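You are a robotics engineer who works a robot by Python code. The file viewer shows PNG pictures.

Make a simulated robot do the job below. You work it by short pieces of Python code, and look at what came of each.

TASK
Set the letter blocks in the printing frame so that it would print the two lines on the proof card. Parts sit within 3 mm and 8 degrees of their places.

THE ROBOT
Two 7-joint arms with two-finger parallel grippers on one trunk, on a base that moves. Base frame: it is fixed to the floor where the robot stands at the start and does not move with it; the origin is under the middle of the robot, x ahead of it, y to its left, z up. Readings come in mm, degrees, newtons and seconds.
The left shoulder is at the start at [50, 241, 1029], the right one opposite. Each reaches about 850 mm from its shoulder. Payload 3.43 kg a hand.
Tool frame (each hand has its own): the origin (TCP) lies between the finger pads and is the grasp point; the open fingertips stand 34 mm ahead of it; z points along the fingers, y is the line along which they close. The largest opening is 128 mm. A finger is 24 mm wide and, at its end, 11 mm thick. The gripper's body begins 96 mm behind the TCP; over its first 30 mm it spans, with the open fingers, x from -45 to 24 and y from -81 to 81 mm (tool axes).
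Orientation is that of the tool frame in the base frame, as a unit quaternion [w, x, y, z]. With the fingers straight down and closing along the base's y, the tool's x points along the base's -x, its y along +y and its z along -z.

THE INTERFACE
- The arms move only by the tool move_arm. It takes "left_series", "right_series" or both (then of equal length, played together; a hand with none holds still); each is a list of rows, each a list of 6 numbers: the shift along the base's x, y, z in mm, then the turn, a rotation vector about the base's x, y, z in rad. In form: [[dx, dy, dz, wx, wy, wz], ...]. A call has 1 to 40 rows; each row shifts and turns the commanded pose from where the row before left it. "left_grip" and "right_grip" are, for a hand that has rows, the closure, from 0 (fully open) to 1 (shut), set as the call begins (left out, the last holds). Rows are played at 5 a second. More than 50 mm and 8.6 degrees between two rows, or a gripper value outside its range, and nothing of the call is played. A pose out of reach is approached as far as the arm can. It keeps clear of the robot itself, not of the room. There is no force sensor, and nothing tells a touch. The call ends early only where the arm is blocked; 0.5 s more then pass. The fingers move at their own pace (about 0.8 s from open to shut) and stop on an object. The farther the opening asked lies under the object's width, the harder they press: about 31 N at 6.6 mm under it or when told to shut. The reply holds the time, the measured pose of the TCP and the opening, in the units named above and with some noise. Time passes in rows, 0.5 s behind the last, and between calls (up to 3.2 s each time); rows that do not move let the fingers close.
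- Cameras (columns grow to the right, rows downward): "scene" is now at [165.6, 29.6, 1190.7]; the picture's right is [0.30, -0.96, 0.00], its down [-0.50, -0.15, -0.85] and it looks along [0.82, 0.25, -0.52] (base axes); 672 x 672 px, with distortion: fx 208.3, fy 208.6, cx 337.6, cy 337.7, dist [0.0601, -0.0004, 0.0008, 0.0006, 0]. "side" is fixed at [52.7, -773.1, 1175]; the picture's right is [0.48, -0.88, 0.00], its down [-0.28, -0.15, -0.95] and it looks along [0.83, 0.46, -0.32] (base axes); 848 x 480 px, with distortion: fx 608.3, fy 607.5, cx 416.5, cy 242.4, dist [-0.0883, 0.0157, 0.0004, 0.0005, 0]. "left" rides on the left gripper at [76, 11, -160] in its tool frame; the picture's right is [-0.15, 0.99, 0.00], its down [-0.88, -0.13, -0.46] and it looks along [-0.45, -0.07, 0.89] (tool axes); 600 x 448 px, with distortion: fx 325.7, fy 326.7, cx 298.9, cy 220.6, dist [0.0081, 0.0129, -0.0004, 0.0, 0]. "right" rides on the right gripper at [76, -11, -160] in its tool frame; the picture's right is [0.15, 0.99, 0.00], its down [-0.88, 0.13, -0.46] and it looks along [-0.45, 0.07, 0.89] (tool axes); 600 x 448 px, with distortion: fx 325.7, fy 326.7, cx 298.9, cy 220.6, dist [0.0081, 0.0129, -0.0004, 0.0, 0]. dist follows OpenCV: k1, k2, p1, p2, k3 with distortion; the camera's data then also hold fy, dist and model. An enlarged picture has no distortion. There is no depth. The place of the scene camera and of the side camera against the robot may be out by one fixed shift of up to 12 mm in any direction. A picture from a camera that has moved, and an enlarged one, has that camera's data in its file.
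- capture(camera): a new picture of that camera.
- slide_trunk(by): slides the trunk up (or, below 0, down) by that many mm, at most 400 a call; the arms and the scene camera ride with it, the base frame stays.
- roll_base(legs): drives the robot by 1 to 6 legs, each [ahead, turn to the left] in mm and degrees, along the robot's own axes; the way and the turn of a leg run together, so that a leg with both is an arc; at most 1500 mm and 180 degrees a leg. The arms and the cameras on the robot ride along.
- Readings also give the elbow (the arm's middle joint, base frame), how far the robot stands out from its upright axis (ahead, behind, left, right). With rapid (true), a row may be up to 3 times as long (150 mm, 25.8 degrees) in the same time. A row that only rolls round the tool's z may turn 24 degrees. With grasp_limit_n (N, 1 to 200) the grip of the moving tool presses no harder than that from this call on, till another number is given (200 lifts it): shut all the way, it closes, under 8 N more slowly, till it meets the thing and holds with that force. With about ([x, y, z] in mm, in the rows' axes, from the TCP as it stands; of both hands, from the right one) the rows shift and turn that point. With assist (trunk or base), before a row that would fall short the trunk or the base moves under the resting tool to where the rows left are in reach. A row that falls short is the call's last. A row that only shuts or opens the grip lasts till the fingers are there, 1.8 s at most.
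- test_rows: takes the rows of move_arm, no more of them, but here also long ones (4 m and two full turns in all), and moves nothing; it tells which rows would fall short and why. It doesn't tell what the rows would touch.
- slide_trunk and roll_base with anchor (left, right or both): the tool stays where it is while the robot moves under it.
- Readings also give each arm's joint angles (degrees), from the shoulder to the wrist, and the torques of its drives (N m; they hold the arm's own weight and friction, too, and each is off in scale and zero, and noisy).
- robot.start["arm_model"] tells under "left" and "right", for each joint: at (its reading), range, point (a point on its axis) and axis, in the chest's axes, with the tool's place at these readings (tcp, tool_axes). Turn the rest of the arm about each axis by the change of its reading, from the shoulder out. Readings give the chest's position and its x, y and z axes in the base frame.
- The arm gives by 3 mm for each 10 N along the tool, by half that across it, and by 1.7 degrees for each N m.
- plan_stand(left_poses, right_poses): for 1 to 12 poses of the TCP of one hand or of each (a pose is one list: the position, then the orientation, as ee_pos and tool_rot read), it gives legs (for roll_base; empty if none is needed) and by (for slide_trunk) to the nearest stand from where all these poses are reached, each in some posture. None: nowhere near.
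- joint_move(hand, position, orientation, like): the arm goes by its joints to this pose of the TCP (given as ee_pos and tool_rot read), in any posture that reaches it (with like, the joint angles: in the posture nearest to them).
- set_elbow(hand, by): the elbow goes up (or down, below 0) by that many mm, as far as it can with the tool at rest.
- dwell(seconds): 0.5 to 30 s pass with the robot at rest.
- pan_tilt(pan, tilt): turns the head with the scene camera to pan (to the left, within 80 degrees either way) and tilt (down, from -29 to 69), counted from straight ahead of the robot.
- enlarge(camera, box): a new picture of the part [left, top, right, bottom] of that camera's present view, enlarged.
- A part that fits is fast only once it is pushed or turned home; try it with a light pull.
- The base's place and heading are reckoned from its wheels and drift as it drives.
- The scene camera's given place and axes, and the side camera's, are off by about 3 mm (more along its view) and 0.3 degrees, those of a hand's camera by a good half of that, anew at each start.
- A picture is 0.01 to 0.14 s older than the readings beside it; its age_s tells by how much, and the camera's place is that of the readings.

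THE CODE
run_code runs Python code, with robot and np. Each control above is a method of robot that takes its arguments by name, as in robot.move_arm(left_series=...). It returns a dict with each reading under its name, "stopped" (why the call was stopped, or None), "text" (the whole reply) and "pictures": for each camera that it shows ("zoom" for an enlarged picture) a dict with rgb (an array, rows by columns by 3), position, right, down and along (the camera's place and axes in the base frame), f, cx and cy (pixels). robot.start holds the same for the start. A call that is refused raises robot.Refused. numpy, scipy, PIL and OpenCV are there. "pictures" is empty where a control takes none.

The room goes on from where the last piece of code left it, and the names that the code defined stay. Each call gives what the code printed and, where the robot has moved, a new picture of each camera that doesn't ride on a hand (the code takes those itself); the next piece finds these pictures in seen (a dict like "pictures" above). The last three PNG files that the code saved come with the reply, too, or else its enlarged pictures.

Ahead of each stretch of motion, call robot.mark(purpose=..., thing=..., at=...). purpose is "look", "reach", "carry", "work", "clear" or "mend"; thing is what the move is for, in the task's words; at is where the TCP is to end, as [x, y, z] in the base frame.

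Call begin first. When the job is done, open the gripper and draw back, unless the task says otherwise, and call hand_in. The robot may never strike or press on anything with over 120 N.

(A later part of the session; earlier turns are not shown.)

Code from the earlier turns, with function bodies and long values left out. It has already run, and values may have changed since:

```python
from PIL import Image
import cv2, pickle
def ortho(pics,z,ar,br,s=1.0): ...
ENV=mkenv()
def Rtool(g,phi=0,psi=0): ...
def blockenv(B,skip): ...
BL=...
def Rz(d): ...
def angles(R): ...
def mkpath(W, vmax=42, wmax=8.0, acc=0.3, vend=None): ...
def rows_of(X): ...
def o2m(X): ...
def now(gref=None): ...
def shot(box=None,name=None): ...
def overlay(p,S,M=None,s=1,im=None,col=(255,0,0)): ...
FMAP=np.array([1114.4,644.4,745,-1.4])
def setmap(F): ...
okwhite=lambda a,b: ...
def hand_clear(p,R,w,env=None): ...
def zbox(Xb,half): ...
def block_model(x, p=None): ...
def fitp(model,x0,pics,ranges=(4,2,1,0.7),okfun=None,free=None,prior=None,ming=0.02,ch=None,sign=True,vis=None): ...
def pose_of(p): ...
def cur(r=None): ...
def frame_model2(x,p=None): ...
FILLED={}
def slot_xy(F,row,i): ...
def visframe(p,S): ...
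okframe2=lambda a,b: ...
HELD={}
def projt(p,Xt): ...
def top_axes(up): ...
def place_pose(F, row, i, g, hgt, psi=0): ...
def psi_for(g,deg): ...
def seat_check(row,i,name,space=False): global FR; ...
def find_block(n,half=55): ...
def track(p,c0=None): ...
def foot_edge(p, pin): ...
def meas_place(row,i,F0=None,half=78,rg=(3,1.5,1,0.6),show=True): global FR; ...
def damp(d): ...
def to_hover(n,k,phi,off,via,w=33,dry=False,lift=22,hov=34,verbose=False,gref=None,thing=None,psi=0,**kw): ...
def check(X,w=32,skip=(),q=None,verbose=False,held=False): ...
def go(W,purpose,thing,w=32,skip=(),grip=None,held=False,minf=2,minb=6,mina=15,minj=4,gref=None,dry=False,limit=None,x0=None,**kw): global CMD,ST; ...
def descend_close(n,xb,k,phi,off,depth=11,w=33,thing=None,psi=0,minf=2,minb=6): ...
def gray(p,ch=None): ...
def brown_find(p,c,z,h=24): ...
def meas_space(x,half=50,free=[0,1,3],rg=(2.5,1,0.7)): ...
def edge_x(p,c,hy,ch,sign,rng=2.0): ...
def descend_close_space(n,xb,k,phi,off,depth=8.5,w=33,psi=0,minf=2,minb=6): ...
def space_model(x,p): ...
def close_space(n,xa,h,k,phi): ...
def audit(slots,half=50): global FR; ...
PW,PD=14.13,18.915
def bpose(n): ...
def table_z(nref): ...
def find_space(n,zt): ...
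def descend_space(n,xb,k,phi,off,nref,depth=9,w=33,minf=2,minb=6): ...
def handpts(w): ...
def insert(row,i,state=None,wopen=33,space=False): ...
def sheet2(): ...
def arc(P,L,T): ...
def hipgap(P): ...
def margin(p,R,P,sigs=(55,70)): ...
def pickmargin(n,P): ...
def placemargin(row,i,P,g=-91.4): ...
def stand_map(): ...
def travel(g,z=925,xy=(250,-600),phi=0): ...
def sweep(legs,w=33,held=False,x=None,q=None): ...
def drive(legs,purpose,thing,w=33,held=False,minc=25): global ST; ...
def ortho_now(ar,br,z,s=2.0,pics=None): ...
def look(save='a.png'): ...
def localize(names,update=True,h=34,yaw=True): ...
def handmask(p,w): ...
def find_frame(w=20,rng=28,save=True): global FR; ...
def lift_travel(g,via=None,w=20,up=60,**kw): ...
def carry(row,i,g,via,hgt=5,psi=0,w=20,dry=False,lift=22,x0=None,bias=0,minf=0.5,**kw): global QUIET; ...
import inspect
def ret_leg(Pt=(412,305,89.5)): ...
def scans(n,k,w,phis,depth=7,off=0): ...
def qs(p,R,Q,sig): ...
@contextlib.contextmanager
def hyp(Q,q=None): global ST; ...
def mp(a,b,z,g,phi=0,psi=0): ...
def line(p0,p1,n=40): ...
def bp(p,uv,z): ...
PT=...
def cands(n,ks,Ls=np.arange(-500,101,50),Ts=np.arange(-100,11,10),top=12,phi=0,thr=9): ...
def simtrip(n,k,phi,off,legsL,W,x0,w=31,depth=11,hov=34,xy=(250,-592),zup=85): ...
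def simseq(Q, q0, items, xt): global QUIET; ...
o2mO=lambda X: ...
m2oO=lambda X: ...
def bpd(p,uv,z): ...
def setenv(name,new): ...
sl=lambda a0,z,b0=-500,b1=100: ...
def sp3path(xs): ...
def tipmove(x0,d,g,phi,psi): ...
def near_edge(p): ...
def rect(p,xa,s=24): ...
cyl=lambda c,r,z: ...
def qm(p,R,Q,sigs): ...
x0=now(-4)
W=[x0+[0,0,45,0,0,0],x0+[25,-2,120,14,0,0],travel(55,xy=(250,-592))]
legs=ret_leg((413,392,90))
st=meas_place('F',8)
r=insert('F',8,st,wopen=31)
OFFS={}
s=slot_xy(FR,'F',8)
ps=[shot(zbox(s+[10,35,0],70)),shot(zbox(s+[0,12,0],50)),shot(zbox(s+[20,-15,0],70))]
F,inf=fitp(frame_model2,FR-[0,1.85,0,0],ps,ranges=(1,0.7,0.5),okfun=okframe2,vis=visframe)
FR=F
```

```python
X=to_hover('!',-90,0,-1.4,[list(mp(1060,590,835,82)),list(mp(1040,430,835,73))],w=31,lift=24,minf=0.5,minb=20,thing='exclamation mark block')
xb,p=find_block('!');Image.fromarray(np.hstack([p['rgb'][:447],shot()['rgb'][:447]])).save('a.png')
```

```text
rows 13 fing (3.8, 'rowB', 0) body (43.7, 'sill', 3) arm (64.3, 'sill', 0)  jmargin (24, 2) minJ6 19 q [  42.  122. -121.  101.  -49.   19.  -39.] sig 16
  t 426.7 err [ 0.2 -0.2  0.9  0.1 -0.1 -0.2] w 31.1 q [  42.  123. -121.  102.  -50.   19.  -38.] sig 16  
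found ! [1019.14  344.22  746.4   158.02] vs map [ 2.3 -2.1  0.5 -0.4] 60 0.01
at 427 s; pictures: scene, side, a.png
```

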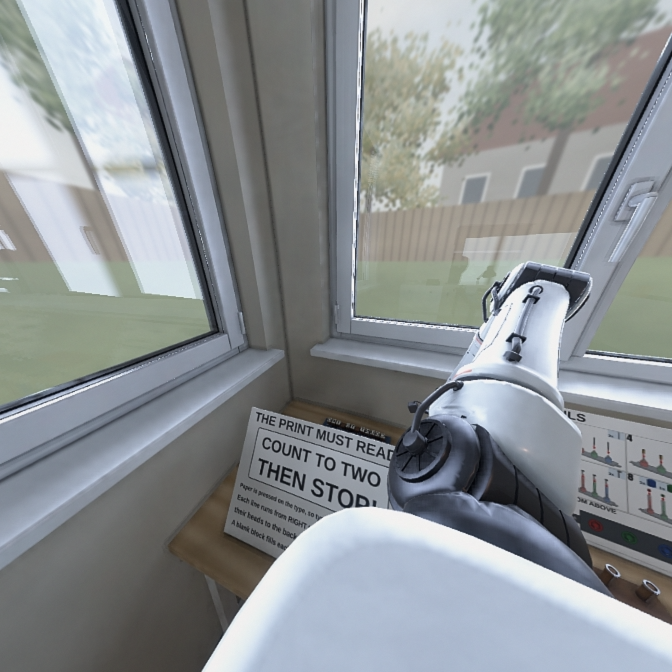

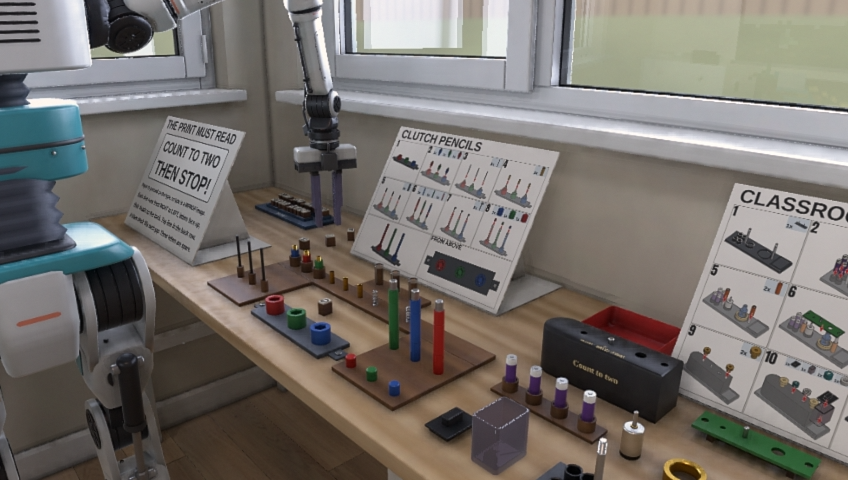

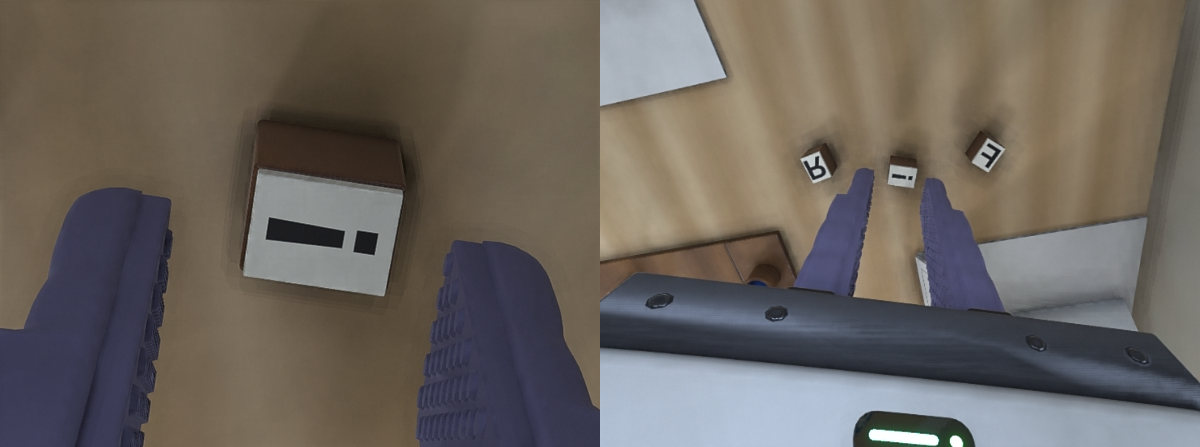

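```python
ok=descend_close('!',xb,-90,0,-1.8,w=31,thing='exclamation mark block');print(ok);assert ok
via=[list(mp(1036,470,835,25)),list(mp(1040,660,838,-60))]
X=carry('F',9,FR[3]-90,via,lift=35,x0=now(68),hgt=6,bias=1,dry=True);o=check(X[::3],20,['!'],held=True,verbose=True)
```

```text
rows 4 fing (18.6, 'F', 4) body (33.9, 'pcard', 4) arm (111.3, 'sill', 4)  jmargin (19, 3) minJ6 17 q [  47.  117. -128.   97.  -48.   17.  -39.] sig 14
  t 427.8 err [ 0.1 -1.  -0.9 -0.2 -0.1 -0.2] w 31.1 q [  48.  117. -128.   97.  -48.   17.  -40.] sig 14  
block [1018.41  344.25  745.1   157.89   14.13   18.92    2.  ] 60 0.007 in tool [ 2.41 -1.19 23.39]
closed, width 19.0
held at [ 2.12 -0.54 23.38] 0.14 foot (-0.55, 0.11) (1.2, 0.13)
True
rows 31 fing (5.8, 'set_F8', 31) body (33.4, 'pcard', 0) arm (78.6, 'sill', 28) ('held', (5.4, 'rowF', 31)) jmargin (1, 1) minJ6 17 q [-65. 118.   0.  58. -24.  43. 138.] sig 23
rows 25 fing (25.4, 'set_F8', 25) body (39.7, 'pcard', 0) arm (80.6, 'sill', 25) ('held', (11.6, 'set_F8', 25)) jmargin (1, 1) minJ6 19 q [-65. 124. -14.  62.  -8.  42. 130.] sig 7
0 [1019.  343.  769.   68.    0.    0.] (23.4, 'F') (33.4, 'pcard') (110.2, 'sill') [  48.  117. -128.   97.  -48.   17.  -40.] sig 14 0
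1 [1019.  351.  815.   64.    0.    0.] (41.8, 'F') (52.3, 'pcard') (118.8, 'sill') [  39.  123. -117.  102.  -48.   21.  -35.] sig 17 0
2 [1019.  404.  828.   40.    0.    0.] (64.4, 'R') (63.5, 'sill') (124.9, 'sill') [  22.  121. -101.  105.  -43.   19.   -7.] sig 14 0
3 [1019.  457.  831.   16.    0.    0.] (68.6, 'frame') (46.9, 'sill') (127.6, 'sill') [  5. 119. -83. 105. -37.  19.  21.] sig 12 0
4 [1020.  511.  832.   -7.    0.    0.] (52.8, 'set_F0') (43.2, 'sill') (129.1, 'card') [-11. 120. -66. 102. -31.  20.  47.] sig 11 0
5 [1022.  565.  833.  -31.    0.    0.] (48.9, 'set_F3') (43.5, 'sill') (129.5, 'card') [-26. 122. -50.  98. -23.  22.  71.] sig 9 0
6 [1026.  616.  833.  -54.    0.    0.] (47.1, 'set_F5') (59.6, 'sill') (129.5, 'sill') [-39. 125. -38.  92. -14.  26.  92.] sig 6 0
7 [1035.  649.  832.  -74.    0.    0.] (43.4, 'set_F6') (68.4, 'sill') (123.2, 'sill') [-48. 128. -32.  85.  -5.  29. 108.] sig 3 0
8 [1054.  670.  828.  -88.    0.    0.] (37.3, 'set_F8') (54.8, 'sill') (106.1, 'sill') [-56. 129. -28.  77.   1.  34. 119.] sig 0 0
9 [1081.  701.  816.  -93.    0.    0.] (25.4, 'set_F8') (42.9, 'sill') (80.5, 'sill') [-65. 124. -14.  62.  -8.  42. 130.] sig 7 10
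10 [1083.  705.  795.  -93.    0.    0.] (6.9, 'set_F8') (51.4, 'sill') (80.6, 'sill') [-65. 119.  -2.  58. -21.  43. 137.] sig 20 55
rows 10 fing (6.9, 'set_F8', 10) body (33.4, 'pcard', 0) arm (80.5, 'sill', 9) ('held', (6.1, 'set_F8', 10)) jmargin (1, 1) minJ6 17 q [-65. 119.  -2.  58. -21.  43. 137.] sig 20
at 429 s; pictures: scene, side, a.png
```

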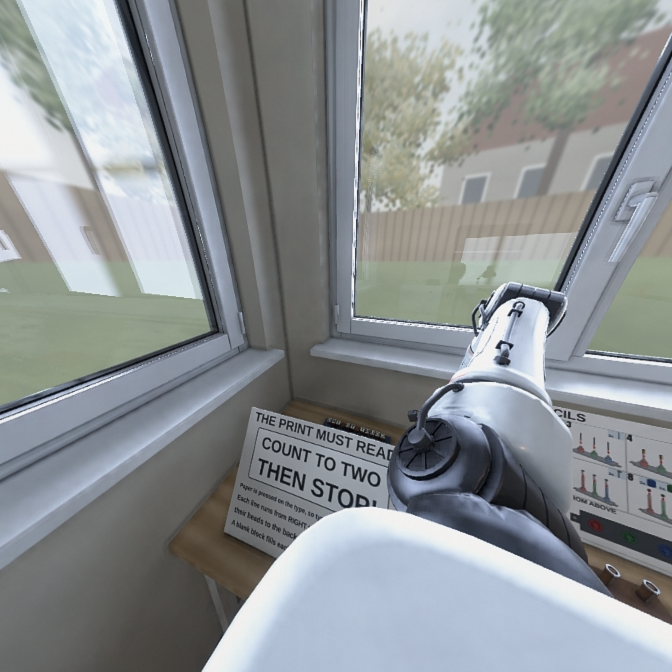

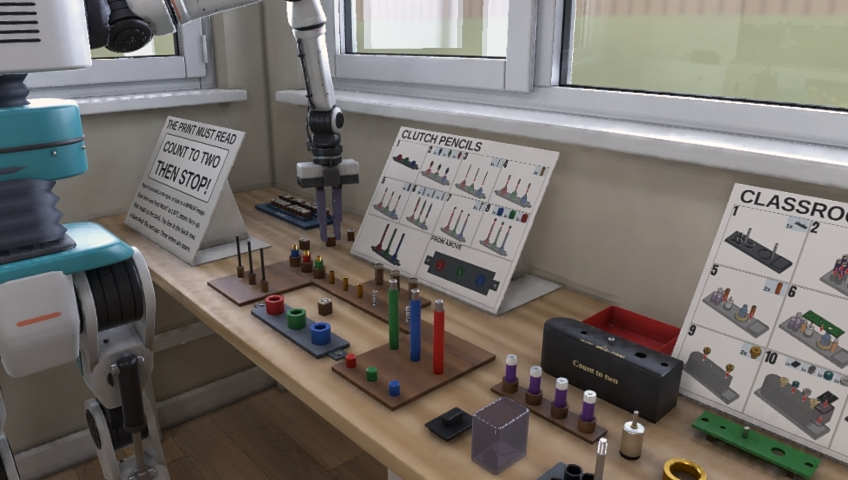

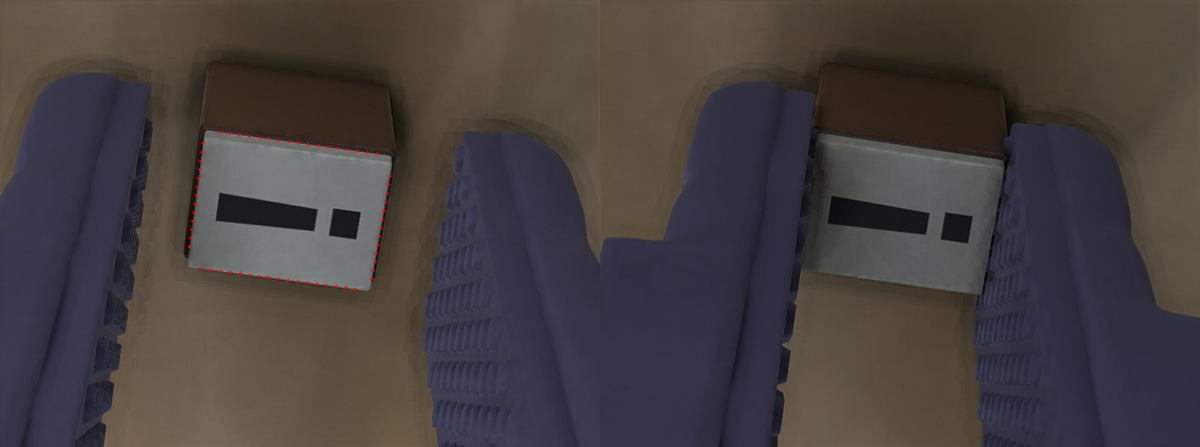

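```python
HELD['fc']=0
QUIET=False
opts={'A':[mp(1040,460,835,68),mp(1042,620,840,50),mp(1046,690,836,-50)],
      'B':[mp(1045,470,835,66),mp(1048,600,845,35),mp(1048,690,838,-55)],
      'C':[mp(1045,470,835,68,6),mp(1044,610,840,40,6),mp(1046,690,836,-55,0)],
      'D':[mp(1045,480,835,70),mp(1044,660,840,55),mp(1050,715,835,-45)]}
for k_,v_ in opts.items():
    print(k_);X=carry('F',9,FR[3]-90,[list(v) for v in v_],lift=35,x0=now(68),hgt=6,bias=1,dry=True)
```

```text
A
rows 35 fing (5.8, 'set_F8', 35) body (33.4, 'pcard', 0) arm (62.9, 'card', 35) ('held', (5.4, 'rowF', 35)) jmargin (10, 7) minJ6 17 q [  14.   70.  -19.   57. -104.   76.  156.] sig 96
rows 29 fing (25.2, 'set_F8', 29) body (35.1, 'sill', 15) arm (71.3, 'sill', 29) ('held', (11.5, 'set_F8', 29)) jmargin (10, 7) minJ6 20 q [  11.   73.  -17.   61. -102.   77.  158.] sig 93
B
rows 34 fing (5.8, 'set_F8', 34) body (31.0, 'sill', 16) arm (75.1, 'sill', 30) ('held', (5.4, 'rowF', 34)) jmargin (1, 1) minJ6 17 q [-65. 118.   0.  58. -24.  43. 138.] sig 23
rows 28 fing (24.9, 'set_F8', 28) body (31.0, 'sill', 14) arm (75.0, 'sill', 28) ('held', (11.3, 'set_F8', 28)) jmargin (1, 1) minJ6 20 q [-65. 110.   9.  61. -46.  49. 149.] sig 34
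C
rows 34 fing (5.8, 'set_F8', 34) body (23.8, 'sill', 13) arm (66.1, 'sill', 34) ('held', (5.4, 'rowF', 34)) jmargin (10, 7) minJ6 17 q [ 18.  73. -28.  57. -99.  73. 156.] sig 90
rows 28 fing (25.3, 'set_F8', 28) body (23.8, 'sill', 11) arm (71.4, 'sill', 28) ('held', (11.6, 'set_F8', 28)) jmargin (10, 7) minJ6 20 q [ 15.  76. -27.  62. -96.  74. 159.] sig 87
D
rows 36 fing (5.8, 'set_F8', 36) body (32.0, 'sill', 19) arm (65.9, 'sill', 36) ('held', (5.4, 'rowF', 36)) jmargin (10, 7) minJ6 17 q [ 21.  74. -34.  57. -96.  72. 157.] sig 86
rows 30 fing (25.5, 'set_F8', 30) body (32.0, 'sill', 17) arm (72.5, 'sill', 30) ('held', (12.0, 'set_F8', 30)) jmargin (10, 7) minJ6 20 q [ 19.  78. -33.  62. -94.  72. 159.] sig 84
at 429 s; pictures: none, as the robot has not moved
```

```python
def tryv(v_,verbose=False):
    gP=place_pose(FR,'F',9,FR[3]-90,6,0);gP[1]+=1;x0=now(68);dv=np.array(v_[-1][:2])-gP[:2];dv/=np.linalg.norm(dv)
    X=mkpath([x0,x0+[0,0,35,0,0,0]]+[list(v) for v in v_]+[gP+[dv[0]*16,dv[1]*16,27,0,0,0],gP+[0,0,17,0,0,0],gP],vend=0.07)
    o=check(X,20,['!'],held=True,verbose=verbose);return X
X=tryv(opts['D'],True)
r=robot.test_rows(right_series=rows_of(X));print(r['text'][:900])
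```

```text
0 [1019.  343.  769.   68.    0.    0.] (23.4, 'F') (33.4, 'pcard') (110.2, 'sill') [  48.  117. -128.   97.  -48.   17.  -40.] sig 14 0
1 [1019.  343.  775.   68.    0.    0.] (23.5, 'F') (34.7, 'pcard') (110.6, 'sill') [  47.  118. -126.   97.  -48.   18.  -40.] sig 15 0
2 [1019.  343.  795.   68.    0.    0.] (27.3, 'F') (39.8, 'pcard') (113.3, 'sill') [  44.  121. -123.  100.  -49.   20.  -39.] sig 16 0
3 [1020.  360.  816.   68.    0.    0.] (44.0, 'R') (59.4, 'pcard') (117.9, 'sill') [  39.  123. -115.  102.  -50.   22.  -36.] sig 18 0
4 [1024.  400.  825.   68.    0.    0.] (58.2, 'R') (70.5, 'sill') (118.7, 'sill') [  31.  121. -105.  103.  -52.   23.  -29.] sig 19 0
5 [1028.  441.  830.   69.    0.    0.] (72.8, 'frame') (67.8, 'sill') (118.8, 'sill') [ 25. 119. -96. 103. -54.  25. -22.] sig 22 0
6 [1029.  483.  832.   68.    0.    0.] (56.3, 'set_F0') (67.8, 'sill') (119.2, 'sill') [ 20. 117. -86. 102. -58.  28. -13.] sig 25 0
7 [1030.  525.  833.   66.    0.    0.] (44.5, 'set_F0') (68.5, 'sill') (119.7, 'sill') [ 15. 114. -76.  99. -61.  32.  -5.] sig 30 0
8 [1030.  567.  834.   63.    0.    0.] (46.4, 'set_F2') (69.7, 'sill') (120.0, 'sill') [ 12. 111. -66.  96. -65.  38.   4.] sig 36 0
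9 [1031.  609.  835.   58.    0.    0.] (48.4, 'set_F3') (71.5, 'sill') (119.8, 'sill') [  9. 106. -56.  92. -70.  45.  14.] sig 44 0
10 [1032.  636.  835.   51.    0.    0.] (47.5, 'set_F5') (73.2, 'sill') (118.9, 'sill') [  8. 101. -49.  88. -74.  50.  24.] sig 51 0
11 [1032.  646.  835.   43.    0.    0.] (47.5, 'set_F6') (62.8, 'sill') (118.1, 'sill') [  7.  99. -46.  86. -75.  53.  33.] sig 54 0
12 [1033.  654.  835.   35.    0.    0.] (47.7, 'set_F6') (54.0, 'sill') (117.5, 'sill') [  7.  98. -44.  85. -77.  54.  41.] sig 56 0
13 [1033.  659.  835.   27.    0.    0.] (48.0, 'set_F6') (47.0, 'sill') (117.0, 'sill') [  7.  97. -43.  84. -78.  56.  49.] sig 58 0
14 [1034.  664.  834.   19.    0.    0.] (48.4, 'set_F6') (41.8, 'sill') (116.6, 'sill') [  7.  96. -41.  83. -79.  57.  57.] sig 60 0
15 [1034.  667.  834.   11.    0.    0.] (49.0, 'set_F6') (38.5, 'sill') (116.1, 'sill') [  8.  95. -40.  83. -80.  58.  66.] sig 61 0
16 [1035.  670.  834.    3.    0.    0.] (49.8, 'set_F6') (37.2, 'sill') (115.6, 'sill') [  8.  94. -40.  82. -81.  59.  74.] sig 62 0
17 [1035.  673.  833.   -5.    0.    0.] (50.2, 'set_F8') (35.9, 'sill') (115.1, 'sill') [  8.  93. -39.  82. -82.  60.  82.] sig 64 0
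18 [1035.  675.  833.  -13.    0.    0.] (48.2, 'set_F8') (33.0, 'sill') (114.5, 'sill') [  8.  92. -38.  81. -82.  61.  90.] sig 65 0
19 [1036.  678.  832.  -21.    0.    0.] (46.4, 'set_F8') (32.0, 'sill') (113.9, 'sill') [  8.  91. -38.  80. -83.  61.  98.] sig 66 0
20 [1037.  680.  832.  -29.    0.    0.] (44.8, 'set_F8') (33.1, 'sill') (113.1, 'sill') [  9.  91. -37.  80. -84.  62. 106.] sig 67 0
21 [1037.  682.  831.  -37.    0.    0.] (43.3, 'set_F8') (36.1, 'sill') (112.2, 'sill') [  9.  90. -37.  79. -85.  63. 113.] sig 68 0
22 [1038.  685.  830.  -45.    0.    0.] (41.9, 'set_F8') (40.9, 'sill') (111.2, 'sill') [ 10.  89. -36.  78. -85.  64. 121.] sig 69 0
23 [1040.  687.  830.  -53.    0.    0.] (40.7, 'set_F8') (46.9, 'sill') (110.0, 'sill') [ 10.  88. -36.  78. -86.  65. 129.] sig 70 0
24 [1041.  688.  829.  -60.    0.    0.] (39.8, 'set_F8') (53.6, 'sill') (108.6, 'sill') [ 11.  88. -36.  77. -86.  65. 135.] sig 71 0
25 [1043.  689.  829.  -66.    0.    0.] (39.0, 'set_F8') (60.3, 'sill') (106.9, 'sill') [ 11.  87. -35.  76. -87.  66. 141.] sig 72 0
26 [1045.  690.  828.  -72.    0.    0.] (38.3, 'set_F8') (61.8, 'sill') (105.0, 'sill') [ 11.  87. -35.  76. -87.  66. 147.] sig 72 0
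27 [1047.  691.  828.  -77.    0.    0.] (37.4, 'set_F8') (59.9, 'sill') (102.8, 'sill') [ 12.  86. -35.  75. -87.  66. 151.] sig 73 0
28 [1050.  692.  827.  -82.    0.    0.] (36.6, 'set_F8') (58.3, 'sill') (100.1, 'sill') [ 12.  86. -35.  74. -88.  67. 156.] sig 74 0
29 [1054.  693.  826.  -86.    0.    0.] (35.5, 'set_F8') (56.5, 'sill') (96.8, 'sill') [ 13.  85. -35.  73. -88.  68. 159.] sig 75 0
30 [1058.  694.  824.  -90.    0.    0.] (34.0, 'set_F8') (54.1, 'sill') (92.3, 'sill') [ 14.  84. -34.  71. -89.  68. 162.] sig 76 0
31 [1068.  698.  821.  -93.    0.    0.] (30.7, 'set_F8') (48.5, 'sill') (83.3, 'sill') [ 16.  81. -34.  67. -91.  70. 162.] sig 80 0
32 [1079.  703.  816.  -93.    0.    0.] (25.5, 'set_F8') (44.0, 'sill') (72.5, 'sill') [ 19.  78. -33.  62. -94.  72. 159.] sig 84 0
33 [1083.  705.  807.  -93.    0.    0.] (17.7, 'set_F8') (48.4, 'sill') (67.3, 'sill') [ 20.  76. -33.  59. -95.  73. 157.] sig 86 0
34 [1083.  705.  800.  -93.    0.    0.] (10.7, 'set_F8') (51.4, 'sill') (66.3, 'sill') [ 21.  75. -34.  58. -96.  72. 157.] sig 86 0
35 [1083.  705.  796.  -93.    0.    0.] (7.0, 'set_F8') (51.4, 'sill') (66.0, 'sill') [ 21.  74. -34.  57. -96.  72. 157.] sig 86 0
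36 [1083.  705.  794.  -93.    0.    0.] (5.8, 'set_F8') (51.4, 'sill') (65.9, 'sill') [ 21.  74. -34.  57. -96.  72. 157.] sig 86 0
rows 36 fing (5.8, 'set_F8', 36) body (32.0, 'sill', 19) arm (65.9, 'sill', 36) ('held', (5.4, 'rowF', 36)) jmargin (10, 7) minJ6 17 q [ 21.  74. -34.  57. -96.  72. 157.] sig 86
every row is in reach
at 429 s; pictures: scene, side
```

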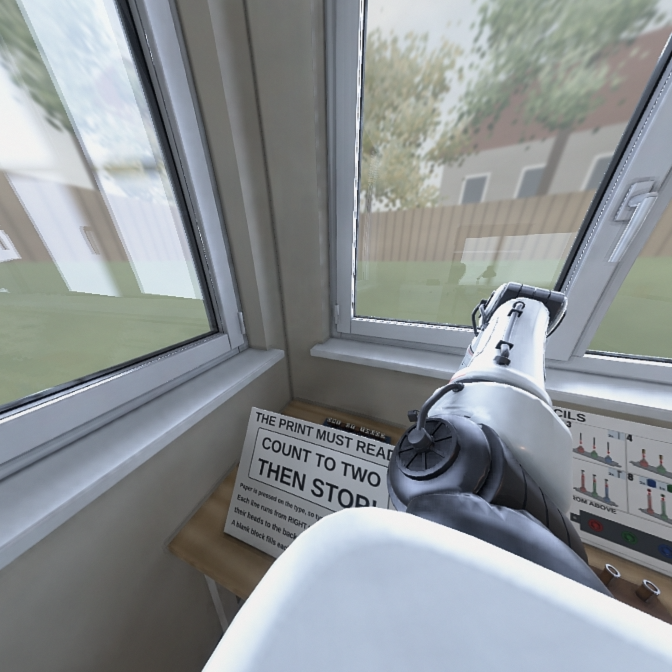

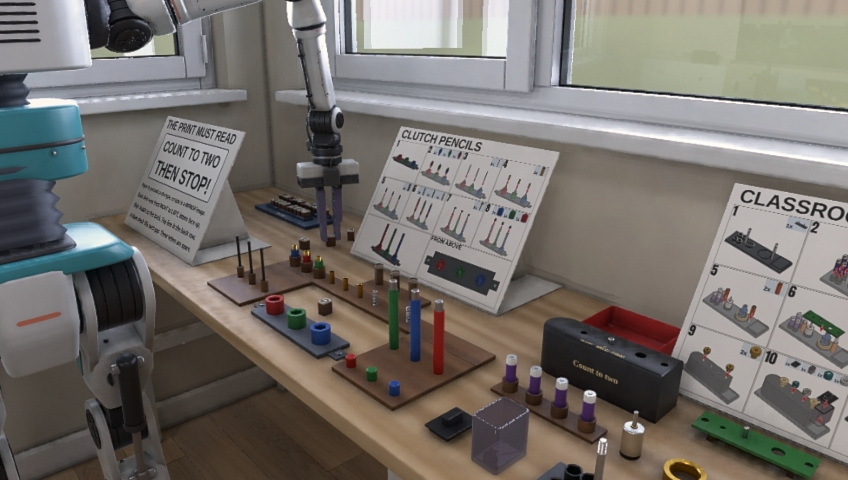

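```python
vD=[mp(1045,480,835,72),mp(1043,650,838,62),mp(1054,708,834,-45)]
X=tryv(vD)
X=carry('F',9,FR[3]-90,[list(v) for v in vD],lift=35,x0=now(68),hgt=6.5,bias=1.5,minb=20)
p=shot([150,40,480,286]);Image.fromarray(overlay(p,frame_model2(FR,p),None,2)).save('a.png')
```

```text
rows 37 fing (5.8, 'set_F8', 37) body (29.3, 'sill', 20) arm (65.9, 'sill', 37) ('held', (5.4, 'rowF', 37)) jmargin (10, 7) minJ6 17 q [ 22.  74. -36.  57. -95.  71. 157.] sig 85
rows 37 fing (6.5, 'set_F8', 37) body (29.3, 'sill', 20) arm (65.9, 'sill', 37) ('held', (5.9, 'rowF', 37)) jmargin (10, 7) minJ6 17 q [ 22.  74. -36.  57. -95.  71. 157.] sig 85
  t 436.3 err [ 0.2 -0.1 -0.3  0.  -0.  -0.1] w 19.0 q [ 29.  76. -48.  57. -90.  68. 157.] sig 79
at 436 s; pictures: scene, side, a.png
```

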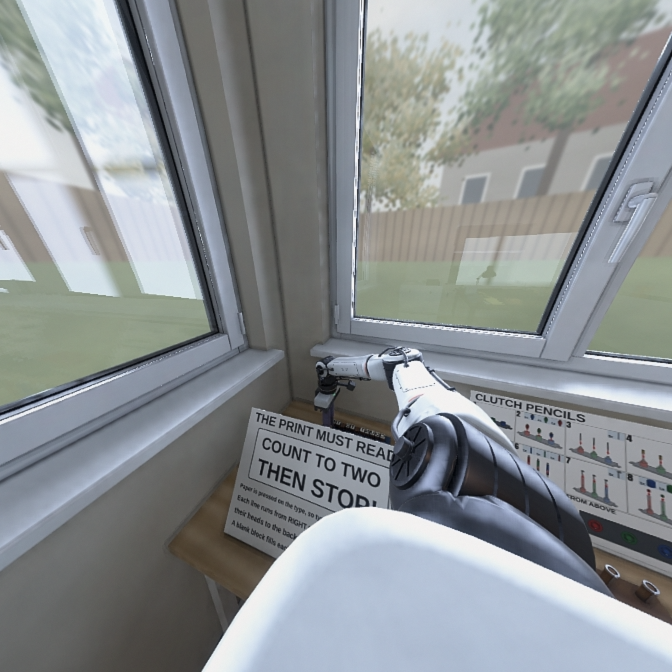

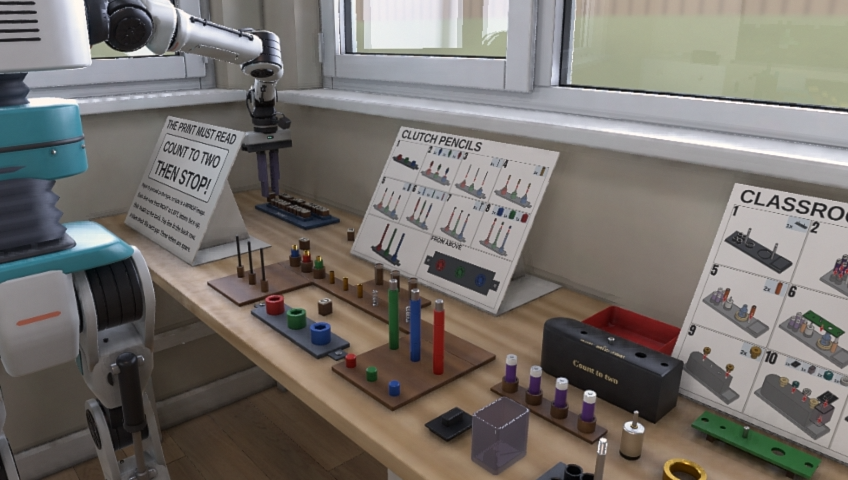

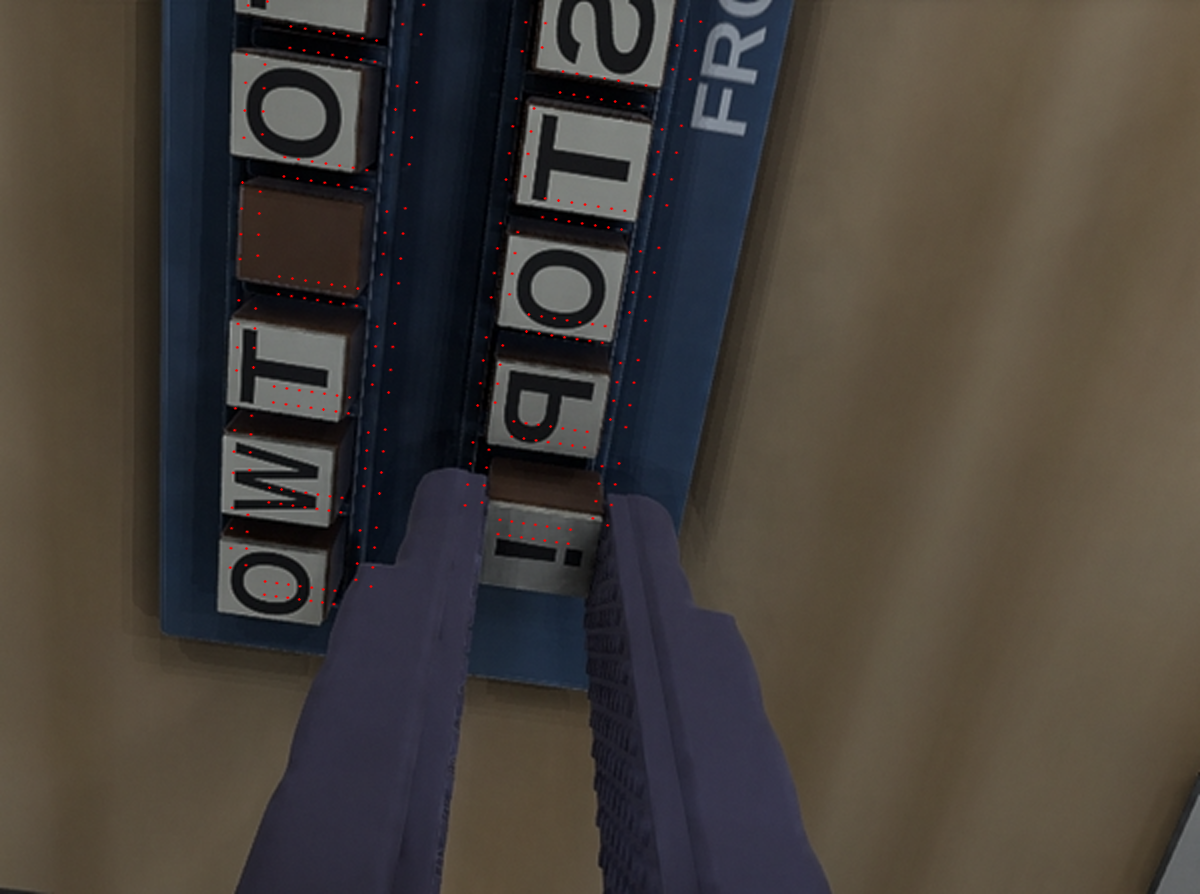

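```python
def plates_model(x,p=None):
    return np.vstack([block_model(np.r_[slot_xy(x,*k_)+Rz(x[3])@o_[:3],x[3]+o_[3]],p) for k_,o_ in OFFS.items()])
def meas_place(row,i,F0=None,show=True,rg=(3,2,1,0.7)):
    global FR
    F0=FR if F0 is None else F0
    s=slot_xy(F0,row,i);t,R=cur();c=t+R@HELD['p']
    pb=shot(zbox(c+[0,-8,0],50));ps=[pb,shot(zbox(slot_xy(F0,'F',6)+[0,8,16],62)),shot(zbox(slot_xy(F0,'B',10)+[0,8,16],50))]
    F,inf=fitp(plates_model,F0,ps,ranges=rg,okfun=okwhite)
    t,R=pose_of(pb);pin,q_=track(pb);sl=pin-HELD['p'];HELD['p']=pin;fe=foot_edge(pb,pin)
    foot=t+R@(pin-HELD['H']*HELD['up']);d=Rz(F[3]).T@(foot-slot_xy(F,row,i));an=angles(R);dy=(an[0]-F[3]+45)%90-45
    print('frame',F.round(2),inf['n'],inf['med'],'| hand',pin.round(2),'slip',sl.round(2),q_,'foot',fe,'| OFF',d.round(2),'yaw',round(dy,2),'tilt',an[1:].round(2))
    FR=F.copy();inf['slip']=np.linalg.norm(sl);inf['q']=q_
    if show: Image.fromarray(np.hstack([overlay(p_,plates_model(F,p_)[m[2]],None,1)[:447] for p_,m in zip(ps,inf['M'])])).save('a.png')
    return d,dy,np.r_[t,an],inf
st=meas_place('F',9,FR+[2,0.5,0,0]);st=meas_place('F',9,rg=(1,0.7))
ps=[shot(zbox(slot_xy(FR,'F',7)+[5,0,0],70))];F2,i2=fitp(frame_model2,FR,ps,ranges=(0.8,0.5),okfun=okframe2,vis=visframe,free=[0]);print('rails say a =',F2[0].round(2),i2['n'],i2['med'])
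```

```text
frame [1103.69  613.91  740.29   -2.76] 323 0.014 | hand [ 2.11 -0.53 23.36] slip [-0.01  0.01 -0.03] 0.13 foot (2.2, 1.95) | OFF [-2.24  0.75  6.31] yaw 0.03 tilt [-0.05 -0.09]
frame [1103.68  613.91  740.28   -2.76] 323 0.014 | hand [ 2.11 -0.53 23.35] slip [ 0.    0.   -0.01] 0.13 foot (2.2, 1.96) | OFF [-2.24  0.75  6.32] yaw 0.04 tilt [-0.05 -0.09]
rails say a = 1103.57 39 0.04
at 436 s; pictures: a.png
```

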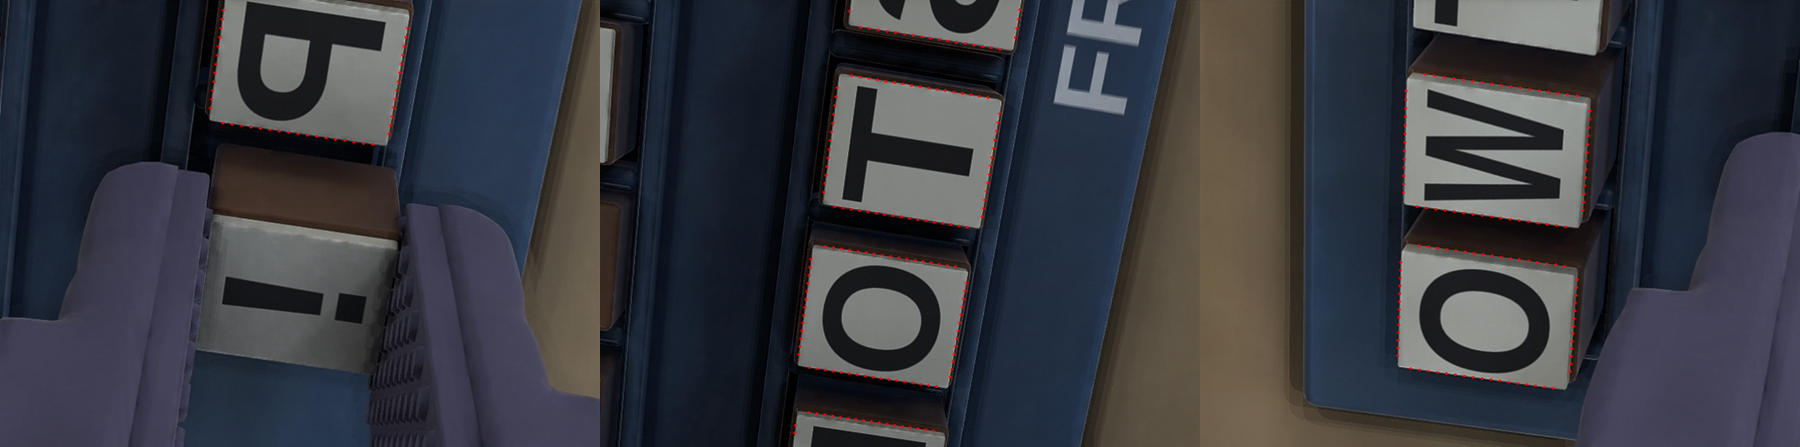

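```python
exec(inspect.getsource(foot_edge).replace('def foot_edge','def foot_edge2').replace('np.arange(-2.5,2.51,0.05)','np.arange(-1.3,1.31,0.05)'))
t,R=cur();pb=shot(zbox(t+R@HELD['p'],50));fe=foot_edge2(pb,HELD['p']);print('foot edge',fe);assert abs(fe[0]+0.2)<0.45
def seat_check(row,i,name,space=False):
    global FR
    s=slot_xy(FR,row,i);pb=shot(zbox(s+[0,-8,16],55));ps=[pb,shot(zbox(slot_xy(FR,'F',6)+[0,8,16],62)),shot(zbox(slot_xy(FR,'B',10)+[0,8,16],50))]
    F,inf=fitp(plates_model,FR,ps,ranges=(3,2,1,0.7),okfun=okwhite);s=slot_xy(F,row,i)
    xa,ia=fitp(block_model,[*(s+[0,0,16]),F[3],PW,PD,PT],[pb],ranges=(2,1,0.7),okfun=okwhite,free=[0,1,2,3])
    print('seated',name,'offset',(Rz(F[3]).T@(xa[:3]-s)).round(2),'yaw',round(xa[3]-F[3],2),ia['n'],ia['med'])
    FR=F;FILLED[(row,i)]=name;BL.pop(name,None);setmap(F)
    m=o2m(s);ENV.append(('set_'+row+str(i),'b',np.array([m[0],m[1],749]),Rz(FMAP[3]),np.array([10,7.5,12])))
    return pb
r=insert('F',9,st,wopen=31);print(r)
```

```text
foot edge (0.0, 0.85)
frame [1104.32  614.57  740.84   -2.72] 341 0.018 | hand [ 2.1  -0.53 23.38] slip [-0.01  0.    0.03] 0.13 foot (-0.65, 1.92) | OFF [ 0.24 -0.48  1.59] yaw 0.04 tilt [-0.07 -0.06]
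frame [1103.88  613.39  739.61   -2.73] 337 0.018 | hand [ 2.11 -0.53 23.36] slip [ 0.01  0.   -0.02] 0.12 foot (-1.1, 1.9) | OFF [-0.18  0.35 -2.29] yaw 0.03 tilt [-0.18 -0.07]
frame [1103.33  615.44  739.8    -2.7 ] 322 0.018 | hand [ 2.11 -0.53 23.36] slip [ 0. -0.  0.] 0.13 foot (1.75, 0.25) | OFF [ 0.49  0.64 -8.17] yaw 0.02 tilt [-0.02 -0.07]
opened 31.2
seated ! offset [ 0.43  0.51 15.53] yaw -0.16 60 0.022
True
at 440 s; pictures: scene, side, a.png
```

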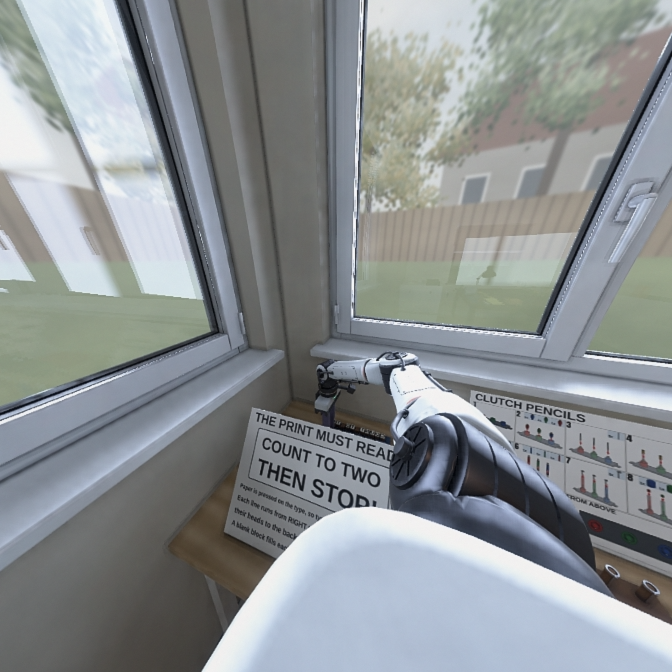

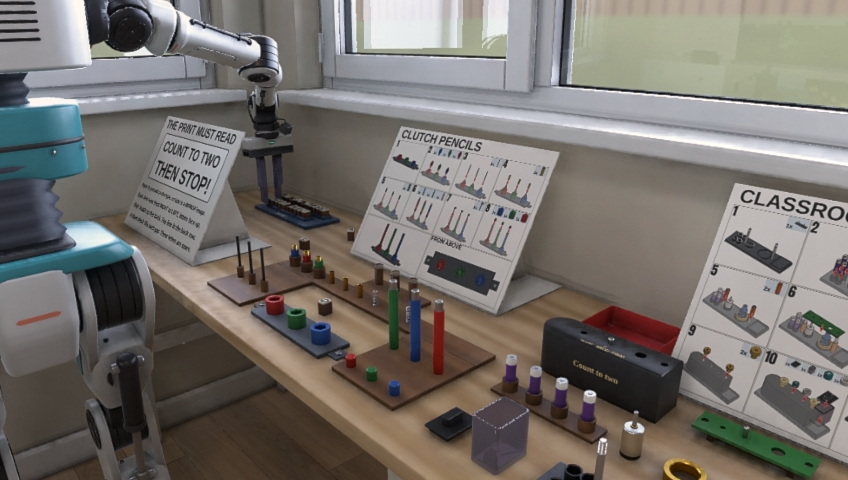

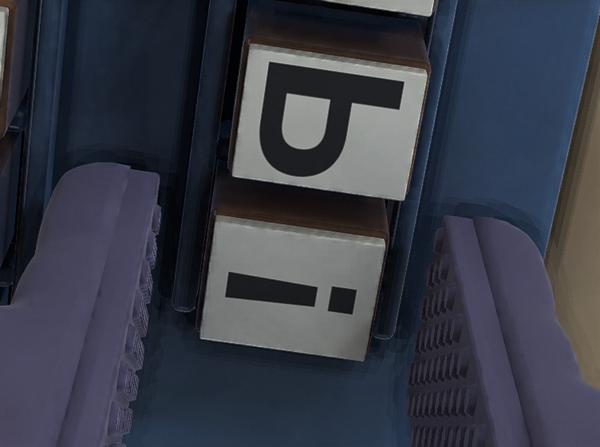

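```python
HELD.clear();p0=shot();pts=np.array([o2m(slot_xy(FR,*k_)+[0,0,16]) for k_ in FILLED]);pts=np.vstack([pts+[da,db,0] for da in(-11,11) for db in(-9,9)])
m=handmask(p0,128);m[270:]=0;env=ENV+blockenv(BL,[]);res=[]
for a_ in (985,1005,1025):
  for b_ in (470,500,530,560,590):
    for z_ in (950,980):
      for g_ in (-85,-75,-65,-55,-45):
        R=Rtool(g_,0,0);uv=projt(p0,(pts-[a_,b_,z_])@R).round().astype(int)
        if uv.min()<4 or uv[:,0].max()>595 or uv[:,1].max()>440 or not m[uv[:,1],uv[:,0]].all(): continue
        f,bd=hand_clear(np.array([a_,b_,z_.__float__()]),R,128,env);res.append((min(f[0],bd[0]),a_,b_,z_,g_,f,bd))
for r in sorted(res,reverse=True)[:8]: print(r)
```

```text
(41.2, 985, 470, 980, -45, (41.2, 'card'), (90.5, 'card'))
(23.5, 985, 500, 980, -45, (23.5, 'card'), (88.1, 'card'))
(23.5, 985, 500, 950, -45, (23.5, 'card'), (60.5, 'card'))
at 440 s; pictures: none, as the robot has not moved
```

```python
x0=now(-92);x1=x0+[0,0,30,0,0,0]
X1=mkpath([x0,x1],vmax=18,acc=0.5);o1=check(X1,31)
X2=mkpath([x1,mp(1062,690,870,-85),mp(1020,560,945,-62),mp(992,462,980,-46)]);o2=check(X2,128,q=o1[-1],verbose=True)
R=Rtool(-46,0,0);uv=projt(p0,(pts-[992,462,980])@R).round().astype(int);print(uv.min(0),uv.max(0),m[np.clip(uv[:,1],0,447),uv[:,0]].mean())
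```

```text
rows 4 fing (5.0, 'set_F9', 0) body (46.3, 'sill', 4) arm (65.2, 'sill', 1)  jmargin (15, 7) minJ6 67 q [ 30.  77. -48.  57. -90.  70. 157.] sig 80
0 [1086.  706.  809.  -93.   -0.   -0.] (21.6, 'set_B10') (46.3, 'sill') (67.2, 'sill') [ 30.  77. -48.  57. -90.  70. 157.] sig 80 0
1 [1083.  704.  814.  -92.   -0.   -0.] (24.8, 'set_B9') (44.0, 'sill') (70.5, 'sill') [ 29.  79. -48.  60. -90.  70. 157.] sig 79 0
2 [1075.  695.  827.  -91.   -0.   -0.] (36.8, 'set_B10') (40.1, 'sill') (80.6, 'sill') [ 27.  83. -48.  66. -87.  68. 159.] sig 75 0
3 [1062.  679.  847.  -89.   -0.   -0.] (57.6, 'set_B9') (44.6, 'sill') (98.9, 'sill') [ 23.  90. -49.  74. -83.  66. 160.] sig 69 0
4 [1047.  653.  872.  -85.    0.    0.] (57.6, 'sill') (57.2, 'sill') (123.5, 'sill') [ 20. 100. -52.  84. -76.  60. 158.] sig 60 0
5 [1035.  622.  894.  -79.    0.    0.] (60.2, 'sill') (67.5, 'sill') (146.5, 'sill') [ 20. 109. -57.  93. -70.  55. 152.] sig 52 0
6 [1024.  589.  913.  -73.    0.    0.] (59.4, 'card') (70.8, 'card') (167.3, 'sill') [ 23. 117. -63. 100. -67.  51. 144.] sig 46 0
7 [1014.  554.  930.  -67.    0.    0.] (51.6, 'card') (70.7, 'card') (186.6, 'sill') [ 26. 124. -69. 107. -64.  49. 135.] sig 43 0
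8 [1002.  519.  946.  -61.    0.    0.] (43.8, 'card') (74.7, 'card') (200.9, 'card') [ 30. 131. -75. 112. -63.  48. 126.] sig 42 0
9 [991. 484. 959. -55.   0.   0.] (36.9, 'card') (81.2, 'card') (208.0, 'card') [ 34. 137. -80. 117. -63.  48. 116.] sig 41 0
10 [983. 458. 968. -51.   0.   0.] (36.1, 'card') (86.3, 'card') (212.6, 'card') [ 38. 142. -83. 120. -63.  48. 109.] sig 42 0
11 [978. 441. 973. -48.   0.   0.] (46.5, 'card') (91.7, 'card') (215.2, 'card') [ 39. 145. -85. 121. -63.  49. 104.] sig 42 0
12 [977. 436. 975. -47.   0.   0.] (50.6, 'card') (94.5, 'card') (216.3, 'card') [ 40. 146. -86. 121. -63.  49. 103.] sig 42 0
rows 12 fing (21.6, 'set_B10', 0) body (40.1, 'sill', 2) arm (67.2, 'sill', 0)  jmargin (1, 2) minJ6 48 q [ 40. 146. -86. 121. -63.  49. 103.] sig 42
[27 50] [190 207] 1.0
at 440 s; pictures: none, as the robot has not moved
```

```python
res=[]
for w_ in (100,80,64):
  m=handmask(p0,w_);m[270:]=0
  for a_ in (995,1010,1025):
    for b_ in (530,560,590):
      for z_ in (935,960):
        for g_ in (-75,-65,-55,-45):
          R=Rtool(g_,0,0);uv=projt(p0,(pts-[a_,b_,z_])@R).round().astype(int)
          if uv.min()<4 or uv[:,0].max()>595 or uv[:,1].max()>440 or not m[uv[:,1],uv[:,0]].all(): continue
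          f,bd=hand_clear(np.array([a_,b_,float(z_)]),R,w_,env);res.append((w_,min(f[0],bd[0]),a_,b_,z_,g_))
for w_ in (100,80,64): print(sorted([r for r in res if r[0]==w_],reverse=True)[:5])
```

```text
[(100, 57.8, 1010, 530, 960, -45), (100, 57.8, 1010, 530, 935, -45)]
[(80, 79.9, 1025, 560, 960, -45), (80, 79.9, 1025, 530, 960, -45), (80, 75.4, 1025, 560, 935, -45), (80, 75.4, 1025, 530, 935, -45), (80, 64.9, 1010, 530, 960, -45)]
[(64, 85.5, 1025, 560, 960, -45), (64, 85.5, 1025, 530, 960, -45), (64, 81.9, 1025, 560, 960, -55), (64, 81.9, 1025, 530, 960, -55), (64, 75.4, 1025, 560, 935, -45)]
at 440 s; pictures: none, as the robot has not moved
```

```python
W2=[mp(1062,690,868,-84),mp(1035,600,925,-60),mp(1018,545,945,-45)]
o2=check(mkpath([x1]+W2),90,q=o1[-1]);assert o2[4][0]>=8 and o2[0][0]>15 and o2[1][0]>25
go([x1],'clear','printing frame',w=31,x0=x0,vmax=18,acc=0.5,minf=0.5)
go(W2,'clear','printing frame',w=90,grip=90,x0=now(-92),minf=12,minb=20)
ps=[shot(zbox(slot_xy(FR,'B',i)+[-20,0,16],62)) for i in (1,4,7,10)]
Image.fromarray(cv2.resize(shot()['rgb'],None,fx=2,fy=2,interpolation=cv2.INTER_CUBIC)[:660]).save('a.png')
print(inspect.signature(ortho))
```

```text
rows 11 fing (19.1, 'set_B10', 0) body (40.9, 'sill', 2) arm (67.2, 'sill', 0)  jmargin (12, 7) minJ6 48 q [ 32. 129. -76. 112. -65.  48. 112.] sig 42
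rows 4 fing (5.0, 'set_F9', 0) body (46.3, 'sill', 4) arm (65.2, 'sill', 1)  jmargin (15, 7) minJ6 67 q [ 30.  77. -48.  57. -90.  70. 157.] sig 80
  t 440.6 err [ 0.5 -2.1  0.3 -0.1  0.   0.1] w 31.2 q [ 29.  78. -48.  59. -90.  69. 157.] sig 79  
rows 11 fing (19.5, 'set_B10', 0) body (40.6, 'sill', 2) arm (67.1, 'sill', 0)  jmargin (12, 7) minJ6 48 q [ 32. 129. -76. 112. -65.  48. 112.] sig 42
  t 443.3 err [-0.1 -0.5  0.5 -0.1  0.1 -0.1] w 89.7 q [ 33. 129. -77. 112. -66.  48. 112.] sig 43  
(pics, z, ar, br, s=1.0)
at 443 s; pictures: scene, side, a.png
```

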